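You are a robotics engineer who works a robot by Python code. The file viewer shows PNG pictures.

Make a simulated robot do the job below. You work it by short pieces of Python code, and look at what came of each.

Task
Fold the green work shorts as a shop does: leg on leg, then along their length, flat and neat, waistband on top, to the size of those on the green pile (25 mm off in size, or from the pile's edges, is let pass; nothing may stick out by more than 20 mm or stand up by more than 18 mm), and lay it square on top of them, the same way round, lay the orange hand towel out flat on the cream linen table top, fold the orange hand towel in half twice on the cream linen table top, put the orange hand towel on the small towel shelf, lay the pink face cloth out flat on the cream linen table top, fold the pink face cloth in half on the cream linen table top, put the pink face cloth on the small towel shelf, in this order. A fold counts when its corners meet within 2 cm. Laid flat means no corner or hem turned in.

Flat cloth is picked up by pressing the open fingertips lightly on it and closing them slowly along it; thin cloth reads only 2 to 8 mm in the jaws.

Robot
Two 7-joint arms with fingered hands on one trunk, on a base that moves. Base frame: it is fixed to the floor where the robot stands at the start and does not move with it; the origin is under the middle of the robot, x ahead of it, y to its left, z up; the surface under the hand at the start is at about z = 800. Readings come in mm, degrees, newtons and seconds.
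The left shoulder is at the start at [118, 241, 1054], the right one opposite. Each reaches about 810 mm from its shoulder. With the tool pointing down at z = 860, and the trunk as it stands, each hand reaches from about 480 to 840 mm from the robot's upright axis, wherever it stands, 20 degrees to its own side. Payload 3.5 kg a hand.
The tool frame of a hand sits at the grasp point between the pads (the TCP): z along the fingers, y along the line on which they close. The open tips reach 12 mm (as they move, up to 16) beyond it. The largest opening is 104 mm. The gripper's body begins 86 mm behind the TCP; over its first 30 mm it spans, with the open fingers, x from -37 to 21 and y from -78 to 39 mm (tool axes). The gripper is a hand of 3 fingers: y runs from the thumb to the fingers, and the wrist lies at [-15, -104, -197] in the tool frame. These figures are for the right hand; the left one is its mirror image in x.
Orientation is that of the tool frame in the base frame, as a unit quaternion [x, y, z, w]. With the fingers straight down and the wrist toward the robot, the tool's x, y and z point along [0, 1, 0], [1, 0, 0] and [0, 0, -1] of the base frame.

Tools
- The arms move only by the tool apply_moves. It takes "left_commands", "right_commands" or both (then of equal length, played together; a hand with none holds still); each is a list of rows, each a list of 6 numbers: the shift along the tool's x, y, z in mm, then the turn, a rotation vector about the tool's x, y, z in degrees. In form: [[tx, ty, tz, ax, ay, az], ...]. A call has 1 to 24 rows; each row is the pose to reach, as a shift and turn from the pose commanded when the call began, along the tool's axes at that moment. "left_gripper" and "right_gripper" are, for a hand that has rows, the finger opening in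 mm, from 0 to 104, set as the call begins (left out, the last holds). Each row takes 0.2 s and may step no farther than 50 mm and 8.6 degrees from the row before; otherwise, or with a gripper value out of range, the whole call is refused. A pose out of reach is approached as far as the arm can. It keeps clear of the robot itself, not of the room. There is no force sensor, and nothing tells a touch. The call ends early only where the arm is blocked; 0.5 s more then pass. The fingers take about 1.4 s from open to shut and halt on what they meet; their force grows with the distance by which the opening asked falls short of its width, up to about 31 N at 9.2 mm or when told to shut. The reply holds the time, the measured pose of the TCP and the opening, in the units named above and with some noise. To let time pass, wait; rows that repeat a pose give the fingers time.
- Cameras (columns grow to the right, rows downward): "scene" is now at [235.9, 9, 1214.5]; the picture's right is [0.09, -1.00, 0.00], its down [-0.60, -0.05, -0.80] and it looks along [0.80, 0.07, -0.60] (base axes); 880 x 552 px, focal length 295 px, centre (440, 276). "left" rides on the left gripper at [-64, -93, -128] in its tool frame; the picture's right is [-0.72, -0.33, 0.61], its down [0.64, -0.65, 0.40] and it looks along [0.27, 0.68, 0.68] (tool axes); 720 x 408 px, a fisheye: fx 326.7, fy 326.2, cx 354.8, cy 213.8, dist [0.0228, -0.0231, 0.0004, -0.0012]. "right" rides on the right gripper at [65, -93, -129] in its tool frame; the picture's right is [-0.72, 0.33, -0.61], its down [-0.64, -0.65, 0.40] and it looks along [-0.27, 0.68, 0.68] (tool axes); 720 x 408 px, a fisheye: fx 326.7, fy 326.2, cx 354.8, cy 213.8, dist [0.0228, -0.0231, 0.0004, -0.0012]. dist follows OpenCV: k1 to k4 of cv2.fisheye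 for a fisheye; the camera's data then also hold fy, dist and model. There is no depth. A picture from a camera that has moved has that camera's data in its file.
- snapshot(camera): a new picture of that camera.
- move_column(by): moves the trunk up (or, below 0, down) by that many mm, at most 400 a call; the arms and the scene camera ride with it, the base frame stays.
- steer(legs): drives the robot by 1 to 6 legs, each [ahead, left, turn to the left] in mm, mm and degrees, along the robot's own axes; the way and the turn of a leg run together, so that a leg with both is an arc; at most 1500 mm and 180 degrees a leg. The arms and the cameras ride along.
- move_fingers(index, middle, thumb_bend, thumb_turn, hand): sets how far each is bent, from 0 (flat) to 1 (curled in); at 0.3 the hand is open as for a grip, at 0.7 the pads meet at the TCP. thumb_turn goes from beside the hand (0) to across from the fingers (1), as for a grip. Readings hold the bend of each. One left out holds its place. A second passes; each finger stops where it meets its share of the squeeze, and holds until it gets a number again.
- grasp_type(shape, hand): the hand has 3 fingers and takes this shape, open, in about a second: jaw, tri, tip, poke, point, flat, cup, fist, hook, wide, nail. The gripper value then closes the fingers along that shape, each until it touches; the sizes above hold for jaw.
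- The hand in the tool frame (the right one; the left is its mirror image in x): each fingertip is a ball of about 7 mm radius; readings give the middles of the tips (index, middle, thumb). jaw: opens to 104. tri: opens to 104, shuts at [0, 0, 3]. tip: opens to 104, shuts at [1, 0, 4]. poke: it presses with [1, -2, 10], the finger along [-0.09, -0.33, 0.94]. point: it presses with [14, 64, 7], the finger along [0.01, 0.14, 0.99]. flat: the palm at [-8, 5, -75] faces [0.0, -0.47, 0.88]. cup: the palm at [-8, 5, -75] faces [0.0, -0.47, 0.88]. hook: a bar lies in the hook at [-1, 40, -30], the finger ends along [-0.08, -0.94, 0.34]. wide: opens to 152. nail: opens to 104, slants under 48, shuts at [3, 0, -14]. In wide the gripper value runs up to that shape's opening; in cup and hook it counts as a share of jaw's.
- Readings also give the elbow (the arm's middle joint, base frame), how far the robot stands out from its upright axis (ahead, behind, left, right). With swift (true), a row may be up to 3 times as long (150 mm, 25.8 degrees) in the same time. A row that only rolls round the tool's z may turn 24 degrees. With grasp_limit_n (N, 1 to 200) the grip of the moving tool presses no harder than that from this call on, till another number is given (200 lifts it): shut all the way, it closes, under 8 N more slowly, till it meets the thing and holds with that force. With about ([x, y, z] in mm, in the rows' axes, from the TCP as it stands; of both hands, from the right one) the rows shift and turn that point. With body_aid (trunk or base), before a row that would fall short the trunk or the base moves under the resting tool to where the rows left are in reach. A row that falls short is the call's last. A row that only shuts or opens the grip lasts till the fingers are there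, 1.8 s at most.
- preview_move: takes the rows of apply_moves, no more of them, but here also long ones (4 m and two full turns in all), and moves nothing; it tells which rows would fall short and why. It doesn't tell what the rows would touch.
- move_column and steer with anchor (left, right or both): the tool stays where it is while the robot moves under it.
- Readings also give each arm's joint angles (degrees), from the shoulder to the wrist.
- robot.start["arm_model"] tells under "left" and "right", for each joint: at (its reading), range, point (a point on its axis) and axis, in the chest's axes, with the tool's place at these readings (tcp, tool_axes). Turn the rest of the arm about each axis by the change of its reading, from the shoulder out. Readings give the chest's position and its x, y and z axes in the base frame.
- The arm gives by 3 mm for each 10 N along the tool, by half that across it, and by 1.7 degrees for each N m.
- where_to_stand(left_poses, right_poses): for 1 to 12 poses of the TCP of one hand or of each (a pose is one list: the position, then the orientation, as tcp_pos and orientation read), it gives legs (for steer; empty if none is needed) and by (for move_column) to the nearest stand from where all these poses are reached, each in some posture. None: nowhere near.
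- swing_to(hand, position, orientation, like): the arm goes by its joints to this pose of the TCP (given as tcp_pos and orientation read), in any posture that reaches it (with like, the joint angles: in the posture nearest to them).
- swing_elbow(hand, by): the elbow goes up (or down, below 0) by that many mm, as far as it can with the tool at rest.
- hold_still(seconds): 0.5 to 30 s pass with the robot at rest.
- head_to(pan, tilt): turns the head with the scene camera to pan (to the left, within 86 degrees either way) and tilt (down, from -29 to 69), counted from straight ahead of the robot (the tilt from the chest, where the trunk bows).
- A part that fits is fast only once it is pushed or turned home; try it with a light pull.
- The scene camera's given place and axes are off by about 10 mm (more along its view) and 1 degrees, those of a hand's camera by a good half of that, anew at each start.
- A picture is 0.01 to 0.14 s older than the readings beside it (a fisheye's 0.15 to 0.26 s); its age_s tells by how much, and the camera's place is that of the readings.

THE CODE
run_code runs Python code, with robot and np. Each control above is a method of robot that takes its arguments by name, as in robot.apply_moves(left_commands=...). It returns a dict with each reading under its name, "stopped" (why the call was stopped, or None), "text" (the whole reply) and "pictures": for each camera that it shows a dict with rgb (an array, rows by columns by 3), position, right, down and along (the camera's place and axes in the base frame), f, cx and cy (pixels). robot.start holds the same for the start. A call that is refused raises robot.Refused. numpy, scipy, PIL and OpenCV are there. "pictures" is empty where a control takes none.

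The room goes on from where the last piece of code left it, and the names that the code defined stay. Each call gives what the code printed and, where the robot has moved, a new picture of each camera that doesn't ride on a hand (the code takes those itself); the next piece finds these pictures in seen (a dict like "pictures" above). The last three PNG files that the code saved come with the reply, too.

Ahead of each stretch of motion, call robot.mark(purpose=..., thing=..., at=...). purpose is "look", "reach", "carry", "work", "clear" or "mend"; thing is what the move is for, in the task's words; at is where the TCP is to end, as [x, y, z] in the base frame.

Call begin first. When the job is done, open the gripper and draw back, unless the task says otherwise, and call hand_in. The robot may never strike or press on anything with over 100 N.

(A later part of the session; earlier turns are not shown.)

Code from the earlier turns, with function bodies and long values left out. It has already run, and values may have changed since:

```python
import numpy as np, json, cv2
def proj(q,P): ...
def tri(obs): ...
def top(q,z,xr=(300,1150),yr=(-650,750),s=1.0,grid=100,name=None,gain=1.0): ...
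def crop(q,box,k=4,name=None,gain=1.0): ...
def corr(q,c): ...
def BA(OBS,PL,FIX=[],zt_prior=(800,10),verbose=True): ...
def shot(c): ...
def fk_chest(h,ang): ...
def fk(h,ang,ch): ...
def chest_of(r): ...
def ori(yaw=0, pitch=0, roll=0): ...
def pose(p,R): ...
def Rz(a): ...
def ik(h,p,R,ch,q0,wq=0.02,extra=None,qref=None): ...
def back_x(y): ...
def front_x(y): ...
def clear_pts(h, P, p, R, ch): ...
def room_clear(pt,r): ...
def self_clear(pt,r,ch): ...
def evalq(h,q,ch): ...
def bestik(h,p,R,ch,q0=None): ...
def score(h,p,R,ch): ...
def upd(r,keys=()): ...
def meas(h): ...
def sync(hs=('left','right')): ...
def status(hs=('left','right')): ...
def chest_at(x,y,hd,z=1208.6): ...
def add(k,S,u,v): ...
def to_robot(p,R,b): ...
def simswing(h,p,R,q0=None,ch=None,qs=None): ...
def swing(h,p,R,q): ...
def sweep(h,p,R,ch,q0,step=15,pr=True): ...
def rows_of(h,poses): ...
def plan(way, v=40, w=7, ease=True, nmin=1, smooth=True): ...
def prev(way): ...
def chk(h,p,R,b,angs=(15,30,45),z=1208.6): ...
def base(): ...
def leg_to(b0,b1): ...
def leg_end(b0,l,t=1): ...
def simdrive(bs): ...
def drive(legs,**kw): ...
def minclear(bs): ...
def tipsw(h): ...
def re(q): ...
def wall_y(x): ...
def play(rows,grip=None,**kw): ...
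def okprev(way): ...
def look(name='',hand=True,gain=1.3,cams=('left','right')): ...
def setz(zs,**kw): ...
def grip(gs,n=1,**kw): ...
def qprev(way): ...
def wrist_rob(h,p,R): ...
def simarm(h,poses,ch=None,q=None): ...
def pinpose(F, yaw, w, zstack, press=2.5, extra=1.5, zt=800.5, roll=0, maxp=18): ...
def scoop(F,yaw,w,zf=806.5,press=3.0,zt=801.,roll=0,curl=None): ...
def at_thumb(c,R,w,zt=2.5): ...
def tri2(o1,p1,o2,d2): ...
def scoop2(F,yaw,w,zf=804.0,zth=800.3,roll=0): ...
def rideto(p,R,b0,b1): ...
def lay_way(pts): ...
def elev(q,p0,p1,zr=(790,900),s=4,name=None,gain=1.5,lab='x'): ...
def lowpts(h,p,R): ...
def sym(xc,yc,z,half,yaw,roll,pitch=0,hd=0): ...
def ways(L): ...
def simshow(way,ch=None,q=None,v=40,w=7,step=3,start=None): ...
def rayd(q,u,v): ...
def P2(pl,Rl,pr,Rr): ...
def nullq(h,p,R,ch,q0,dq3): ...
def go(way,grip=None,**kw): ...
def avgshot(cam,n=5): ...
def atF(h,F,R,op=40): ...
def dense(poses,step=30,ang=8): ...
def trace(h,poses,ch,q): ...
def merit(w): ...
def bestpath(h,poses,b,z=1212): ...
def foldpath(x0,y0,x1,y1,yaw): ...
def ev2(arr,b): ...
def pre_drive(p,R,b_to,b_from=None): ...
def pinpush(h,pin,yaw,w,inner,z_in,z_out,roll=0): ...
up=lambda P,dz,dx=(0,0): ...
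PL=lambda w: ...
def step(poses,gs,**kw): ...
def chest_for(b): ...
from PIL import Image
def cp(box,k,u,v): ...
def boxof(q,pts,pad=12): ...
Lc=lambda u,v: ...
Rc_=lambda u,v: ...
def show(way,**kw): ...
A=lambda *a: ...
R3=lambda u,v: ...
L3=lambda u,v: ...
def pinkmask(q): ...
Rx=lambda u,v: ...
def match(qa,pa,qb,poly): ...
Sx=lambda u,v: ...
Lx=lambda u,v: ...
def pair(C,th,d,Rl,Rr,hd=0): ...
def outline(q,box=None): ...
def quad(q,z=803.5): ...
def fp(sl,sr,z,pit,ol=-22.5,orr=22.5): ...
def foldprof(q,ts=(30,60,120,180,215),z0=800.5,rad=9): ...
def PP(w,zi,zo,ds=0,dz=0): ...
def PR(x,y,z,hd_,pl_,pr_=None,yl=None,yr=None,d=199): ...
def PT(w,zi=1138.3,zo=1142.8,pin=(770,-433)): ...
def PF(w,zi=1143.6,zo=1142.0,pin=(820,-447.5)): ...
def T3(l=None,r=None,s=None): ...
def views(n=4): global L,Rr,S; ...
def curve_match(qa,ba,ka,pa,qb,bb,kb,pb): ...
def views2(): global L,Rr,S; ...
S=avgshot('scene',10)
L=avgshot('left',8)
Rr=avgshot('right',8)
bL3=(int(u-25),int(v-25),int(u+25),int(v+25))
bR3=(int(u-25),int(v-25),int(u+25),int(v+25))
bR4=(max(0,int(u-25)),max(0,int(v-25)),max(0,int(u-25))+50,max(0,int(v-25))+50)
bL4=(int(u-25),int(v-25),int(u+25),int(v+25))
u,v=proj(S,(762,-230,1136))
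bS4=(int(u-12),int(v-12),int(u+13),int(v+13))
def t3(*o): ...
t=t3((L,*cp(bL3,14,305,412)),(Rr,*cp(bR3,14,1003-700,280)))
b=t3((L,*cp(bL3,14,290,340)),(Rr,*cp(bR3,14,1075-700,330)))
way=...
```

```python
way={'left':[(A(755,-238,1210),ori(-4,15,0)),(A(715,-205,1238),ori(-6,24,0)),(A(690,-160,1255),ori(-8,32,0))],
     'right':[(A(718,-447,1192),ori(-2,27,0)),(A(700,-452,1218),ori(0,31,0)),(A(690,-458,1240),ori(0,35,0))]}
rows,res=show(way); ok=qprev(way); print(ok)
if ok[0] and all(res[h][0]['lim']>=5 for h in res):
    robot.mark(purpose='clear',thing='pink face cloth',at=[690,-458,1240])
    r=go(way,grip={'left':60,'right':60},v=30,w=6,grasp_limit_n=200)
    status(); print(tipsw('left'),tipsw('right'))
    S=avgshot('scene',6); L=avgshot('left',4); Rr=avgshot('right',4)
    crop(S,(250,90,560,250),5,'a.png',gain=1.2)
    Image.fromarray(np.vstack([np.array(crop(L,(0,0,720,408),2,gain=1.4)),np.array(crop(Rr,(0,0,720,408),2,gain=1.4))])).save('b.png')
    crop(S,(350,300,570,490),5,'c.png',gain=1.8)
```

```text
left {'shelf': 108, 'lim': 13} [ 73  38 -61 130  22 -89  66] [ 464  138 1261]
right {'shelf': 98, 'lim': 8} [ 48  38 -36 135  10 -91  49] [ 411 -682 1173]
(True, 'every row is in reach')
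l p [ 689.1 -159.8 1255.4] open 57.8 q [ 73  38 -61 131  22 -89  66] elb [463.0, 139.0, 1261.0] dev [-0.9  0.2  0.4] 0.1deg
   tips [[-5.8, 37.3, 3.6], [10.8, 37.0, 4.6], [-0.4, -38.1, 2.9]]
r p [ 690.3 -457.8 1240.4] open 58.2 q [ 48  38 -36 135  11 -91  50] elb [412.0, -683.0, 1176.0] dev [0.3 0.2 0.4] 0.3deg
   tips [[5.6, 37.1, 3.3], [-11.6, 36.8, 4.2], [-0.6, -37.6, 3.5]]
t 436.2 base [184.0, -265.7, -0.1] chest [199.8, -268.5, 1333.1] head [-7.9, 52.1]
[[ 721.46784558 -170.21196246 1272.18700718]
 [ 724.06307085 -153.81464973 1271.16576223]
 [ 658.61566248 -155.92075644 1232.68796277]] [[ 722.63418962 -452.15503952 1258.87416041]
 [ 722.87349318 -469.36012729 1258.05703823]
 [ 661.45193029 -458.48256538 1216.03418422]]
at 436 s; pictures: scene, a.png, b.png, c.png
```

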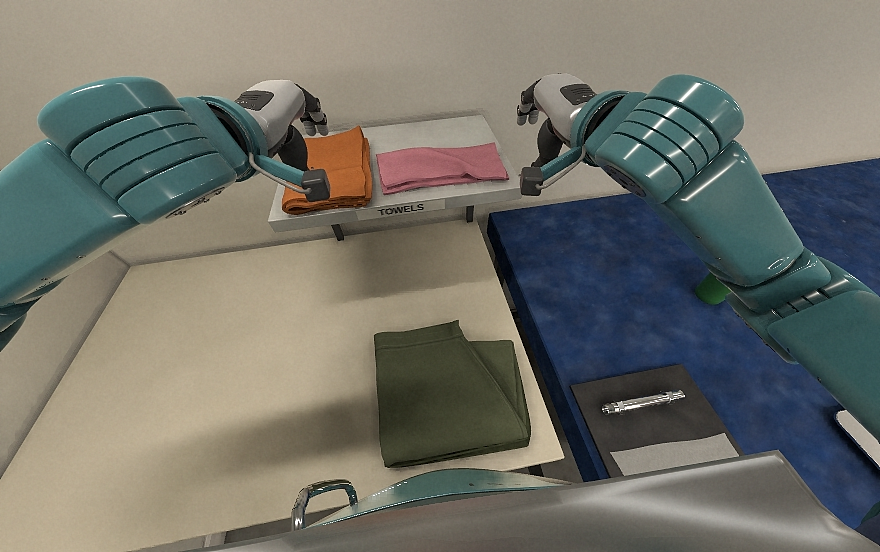

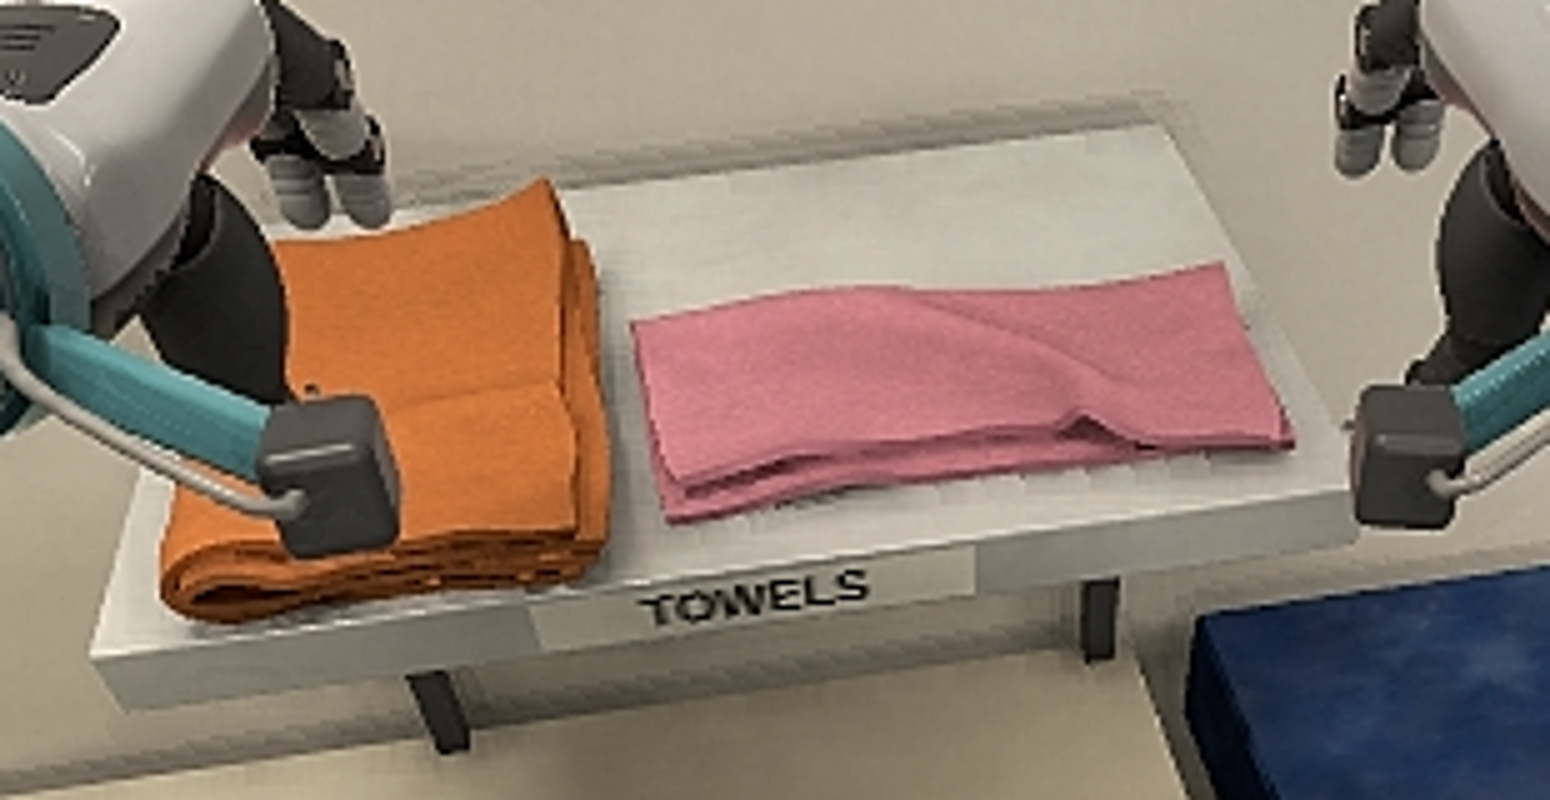

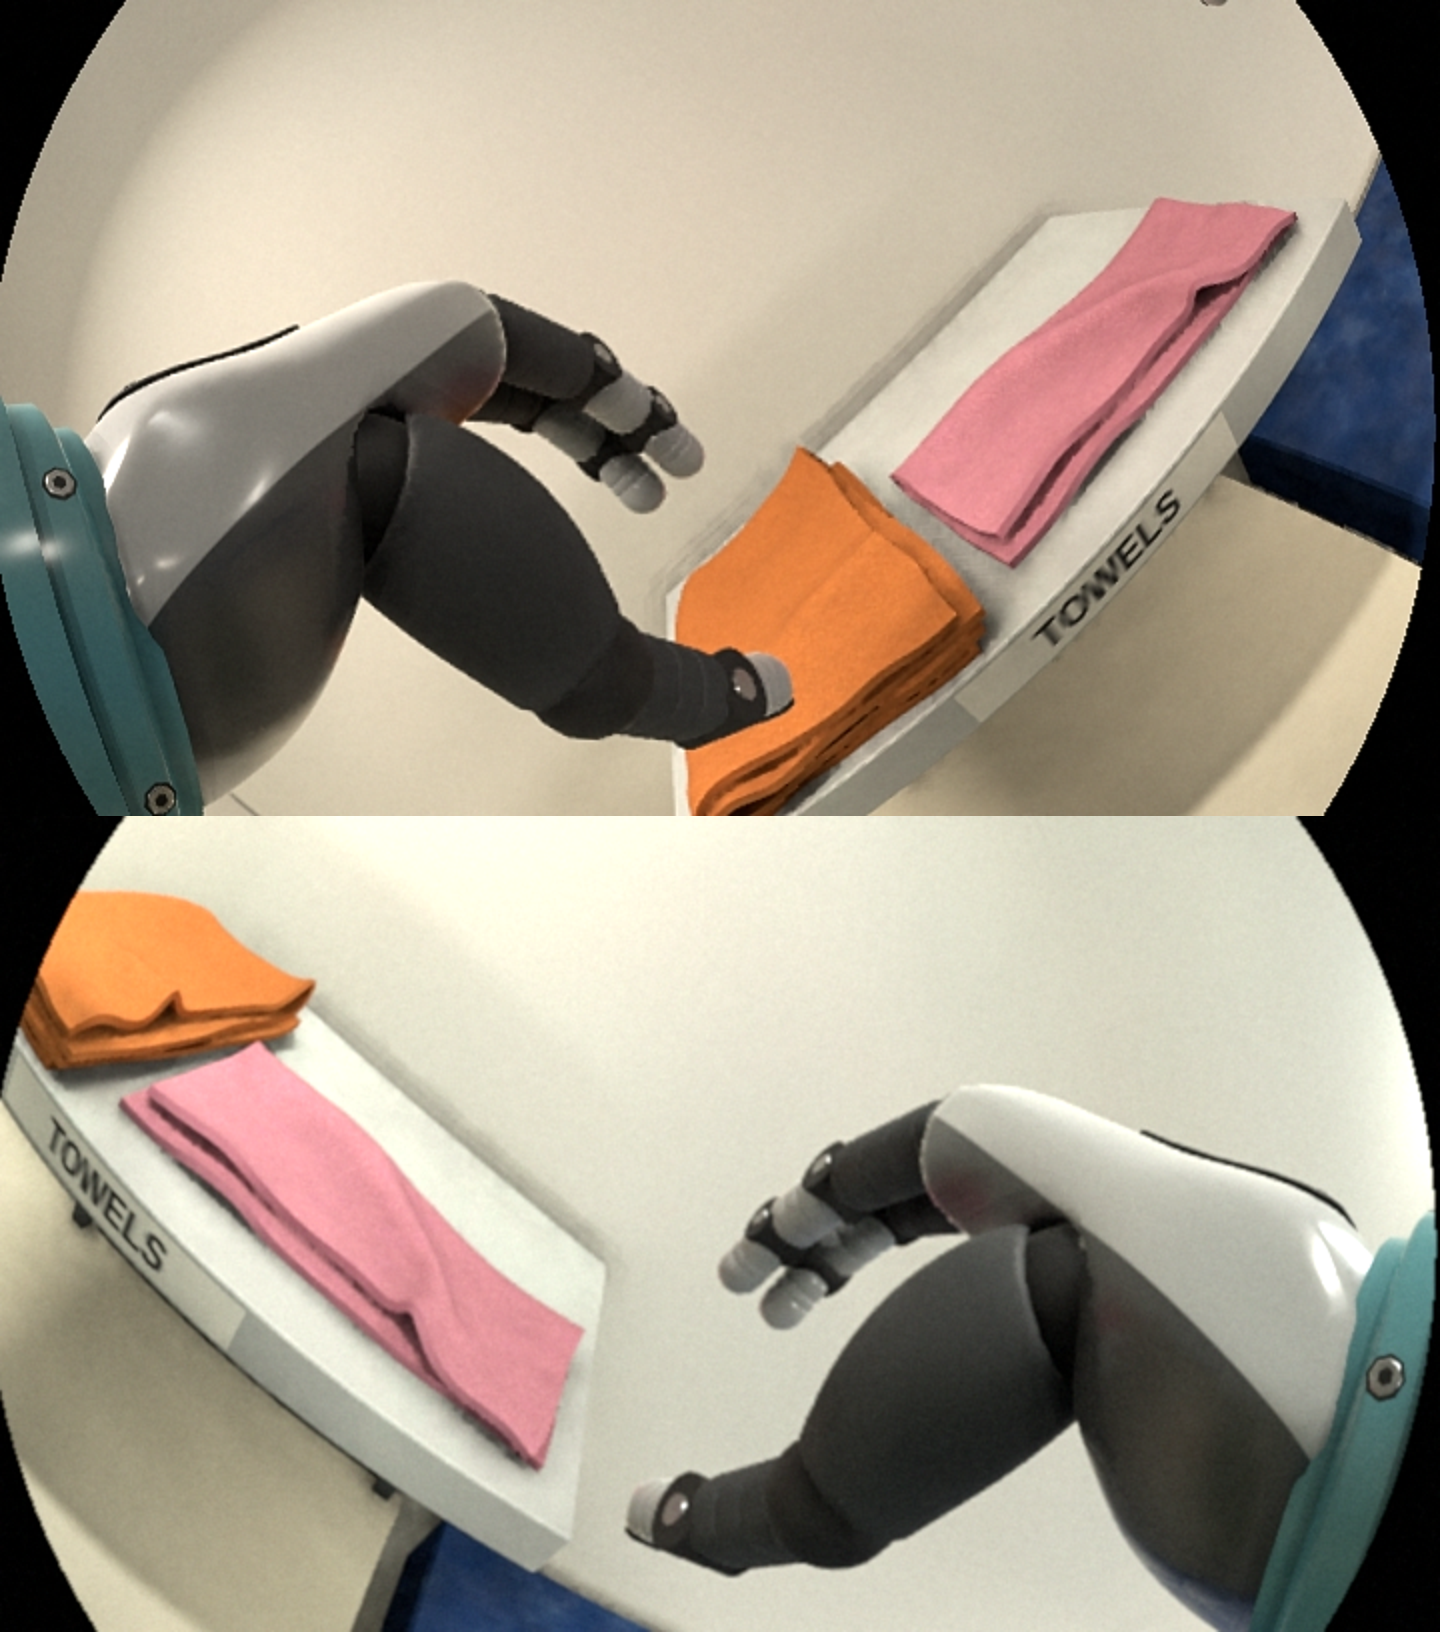

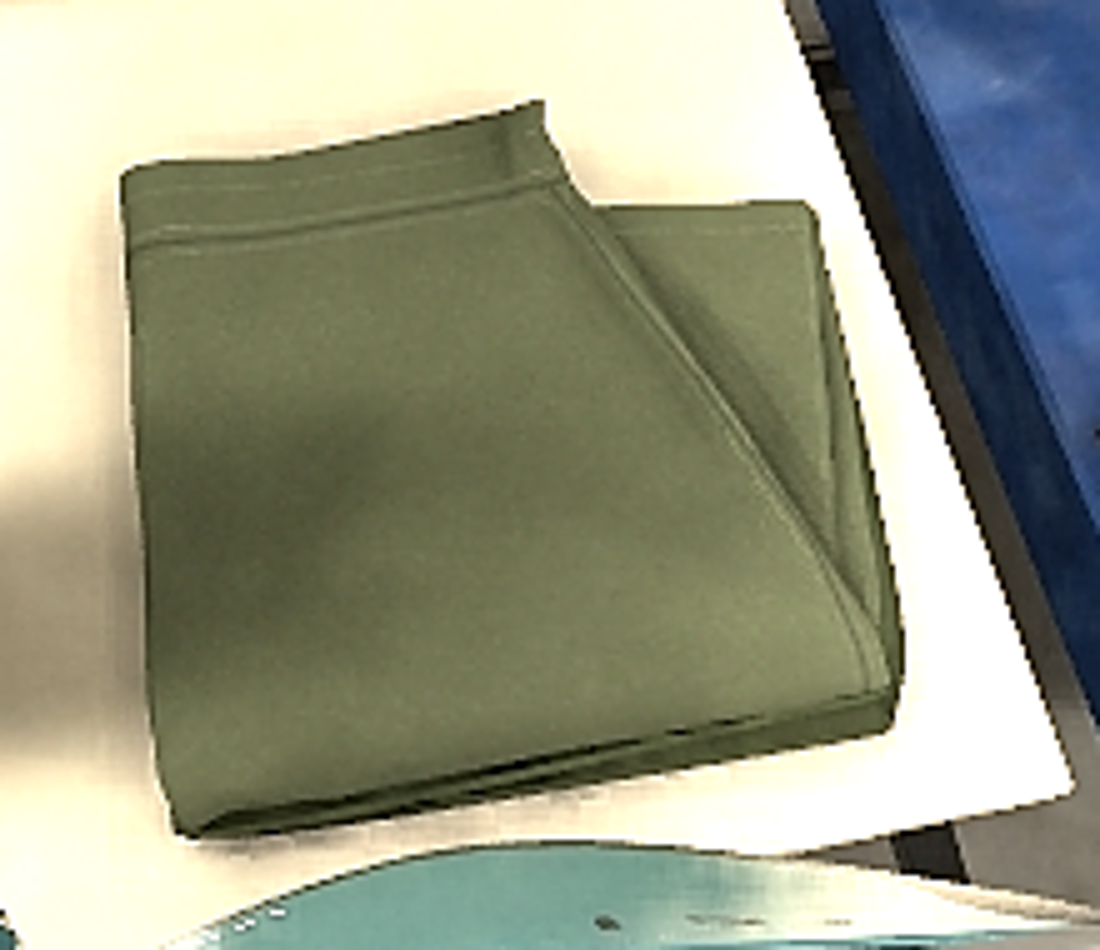

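```python
S=avgshot('scene',10); L=avgshot('left',10); Rr=avgshot('right',10)
P=(742,-200,1142)
bs=[]
ims=[]
for q,hw,k in ((L,30,10),(Rr,30,10),(S,15,20)):
    u,v=proj(q,P); b=(max(0,int(u-hw)),int(v-hw),max(0,int(u-hw))+2*hw,int(v+hw)); bs.append(b); ims.append(np.array(crop(q,b,k,gain=1.6)))
Image.fromarray(np.hstack(ims)).save('a.png'); print(bs)
P=(950,-195,1150); bs2=[]; ims=[]
for q,hw,k in ((L,30,10),(Rr,30,10),(S,15,20)):
    u,v=proj(q,P); b=(max(0,int(u-hw)),int(v-hw),max(0,int(u-hw))+2*hw,int(v+hw)); bs2.append(b); ims.append(np.array(crop(q,b,k,gain=1.5)))
Image.fromarray(np.hstack(ims)).save('b.png'); print(bs2)
```

```text
[(456, 274, 516, 334), (7, 86, 67, 146), (351, 180, 381, 210)]
[(386, 198, 446, 258), (122, 70, 182, 130), (349, 118, 379, 148)]
at 436 s; pictures: a.png, b.png
```

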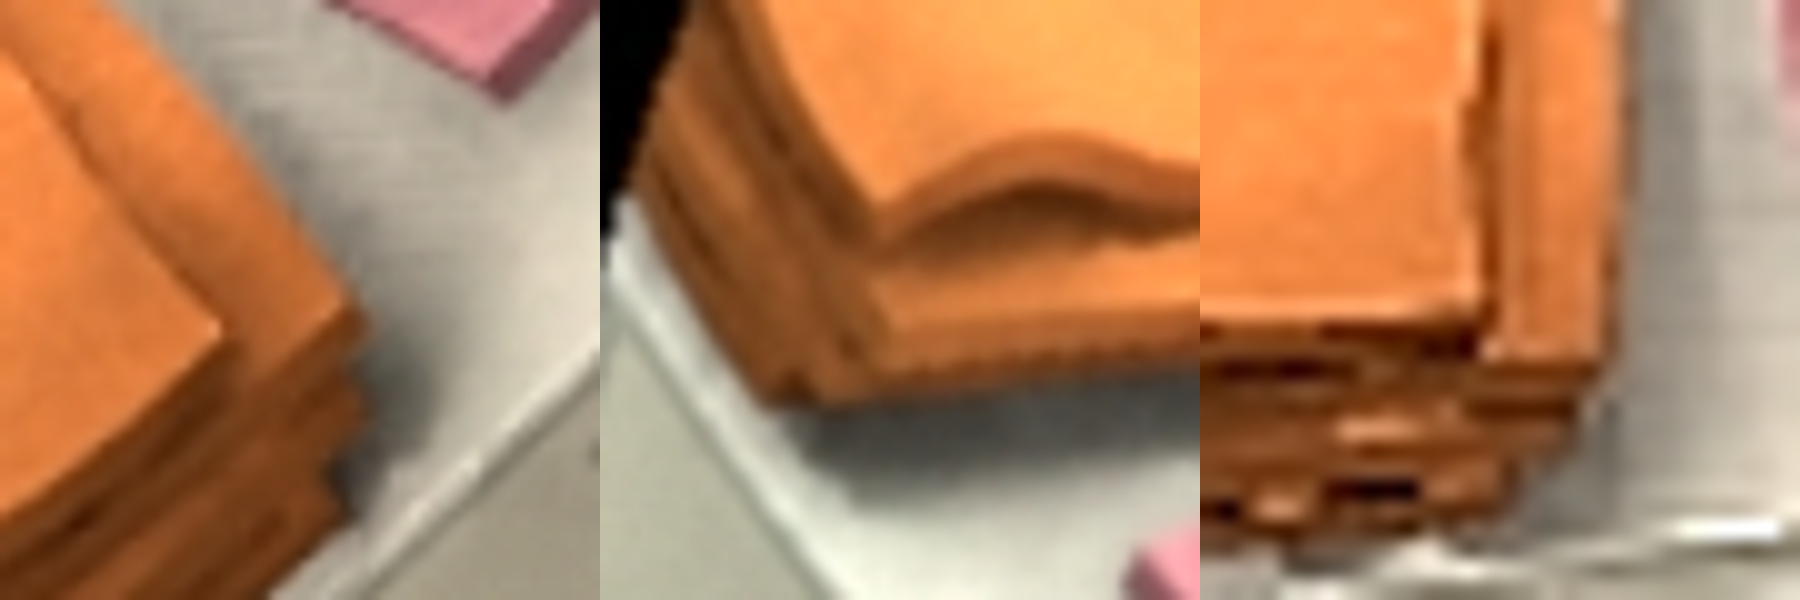

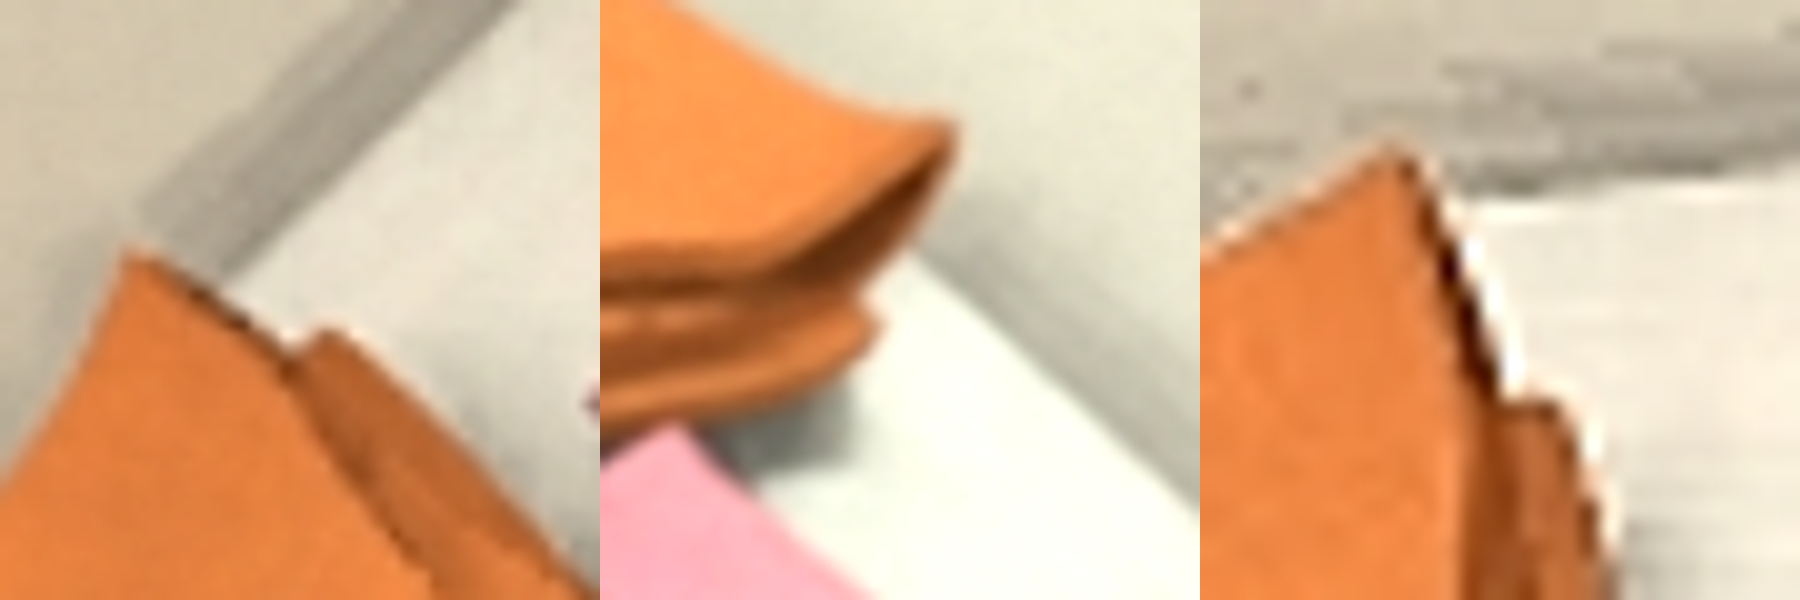

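```python
def q3(bs,l,r,s): return t3((L,*cp(bs[0],10,*l)),(Rr,*cp(bs[1],10,r[0]-600,r[1])),(S,*cp(bs[2],20,s[0]-1200,s[1])))
c=[q3(bs,(220,328),(878,208),(1478,300)),q3(bs,(345,298),(893,328),(1600,355)),q3(bs,(350,390),(822,372),(1578,420)),q3(bs,(335,490),(765,385),(1510,480))]
c=np.array(c); print(np.round([[np.linalg.norm((a-b)[:2]) for a in c] for b in c],1))
f=[q3(bs2,(130,252),(957,122),(1400,148)),q3(bs2,(330,330),(882,322),(1555,402))]
print(np.linalg.norm((f[0]-f[1])[:2]))
```

```text
[ 737.6 -195.9 1149.1] [1.9 0.4 2.2]
[ 737.1 -204.8 1143.1] [2.2 0.6 2.7]
[ 734.4 -201.  1137.5] [2.9 1.1 3.2]
[ 733.4 -194.6 1132.2] [2.3 1.  2.7]
[[ 0.   8.8  6.   4.5]
 [ 8.8  0.   4.6 10.9]
 [ 6.   4.6  0.   6.6]
 [ 4.5 10.9  6.6  0. ]]
[ 948.6 -185.  1172.5] [2.6 0.9 2.9]
[ 941.6 -196.5 1147.7] [1.8 1.  2.4]
13.44879442669676
at 436 s; pictures: none, as the robot has not moved
```

Request:
hand_in()

```text
Handed in.
```

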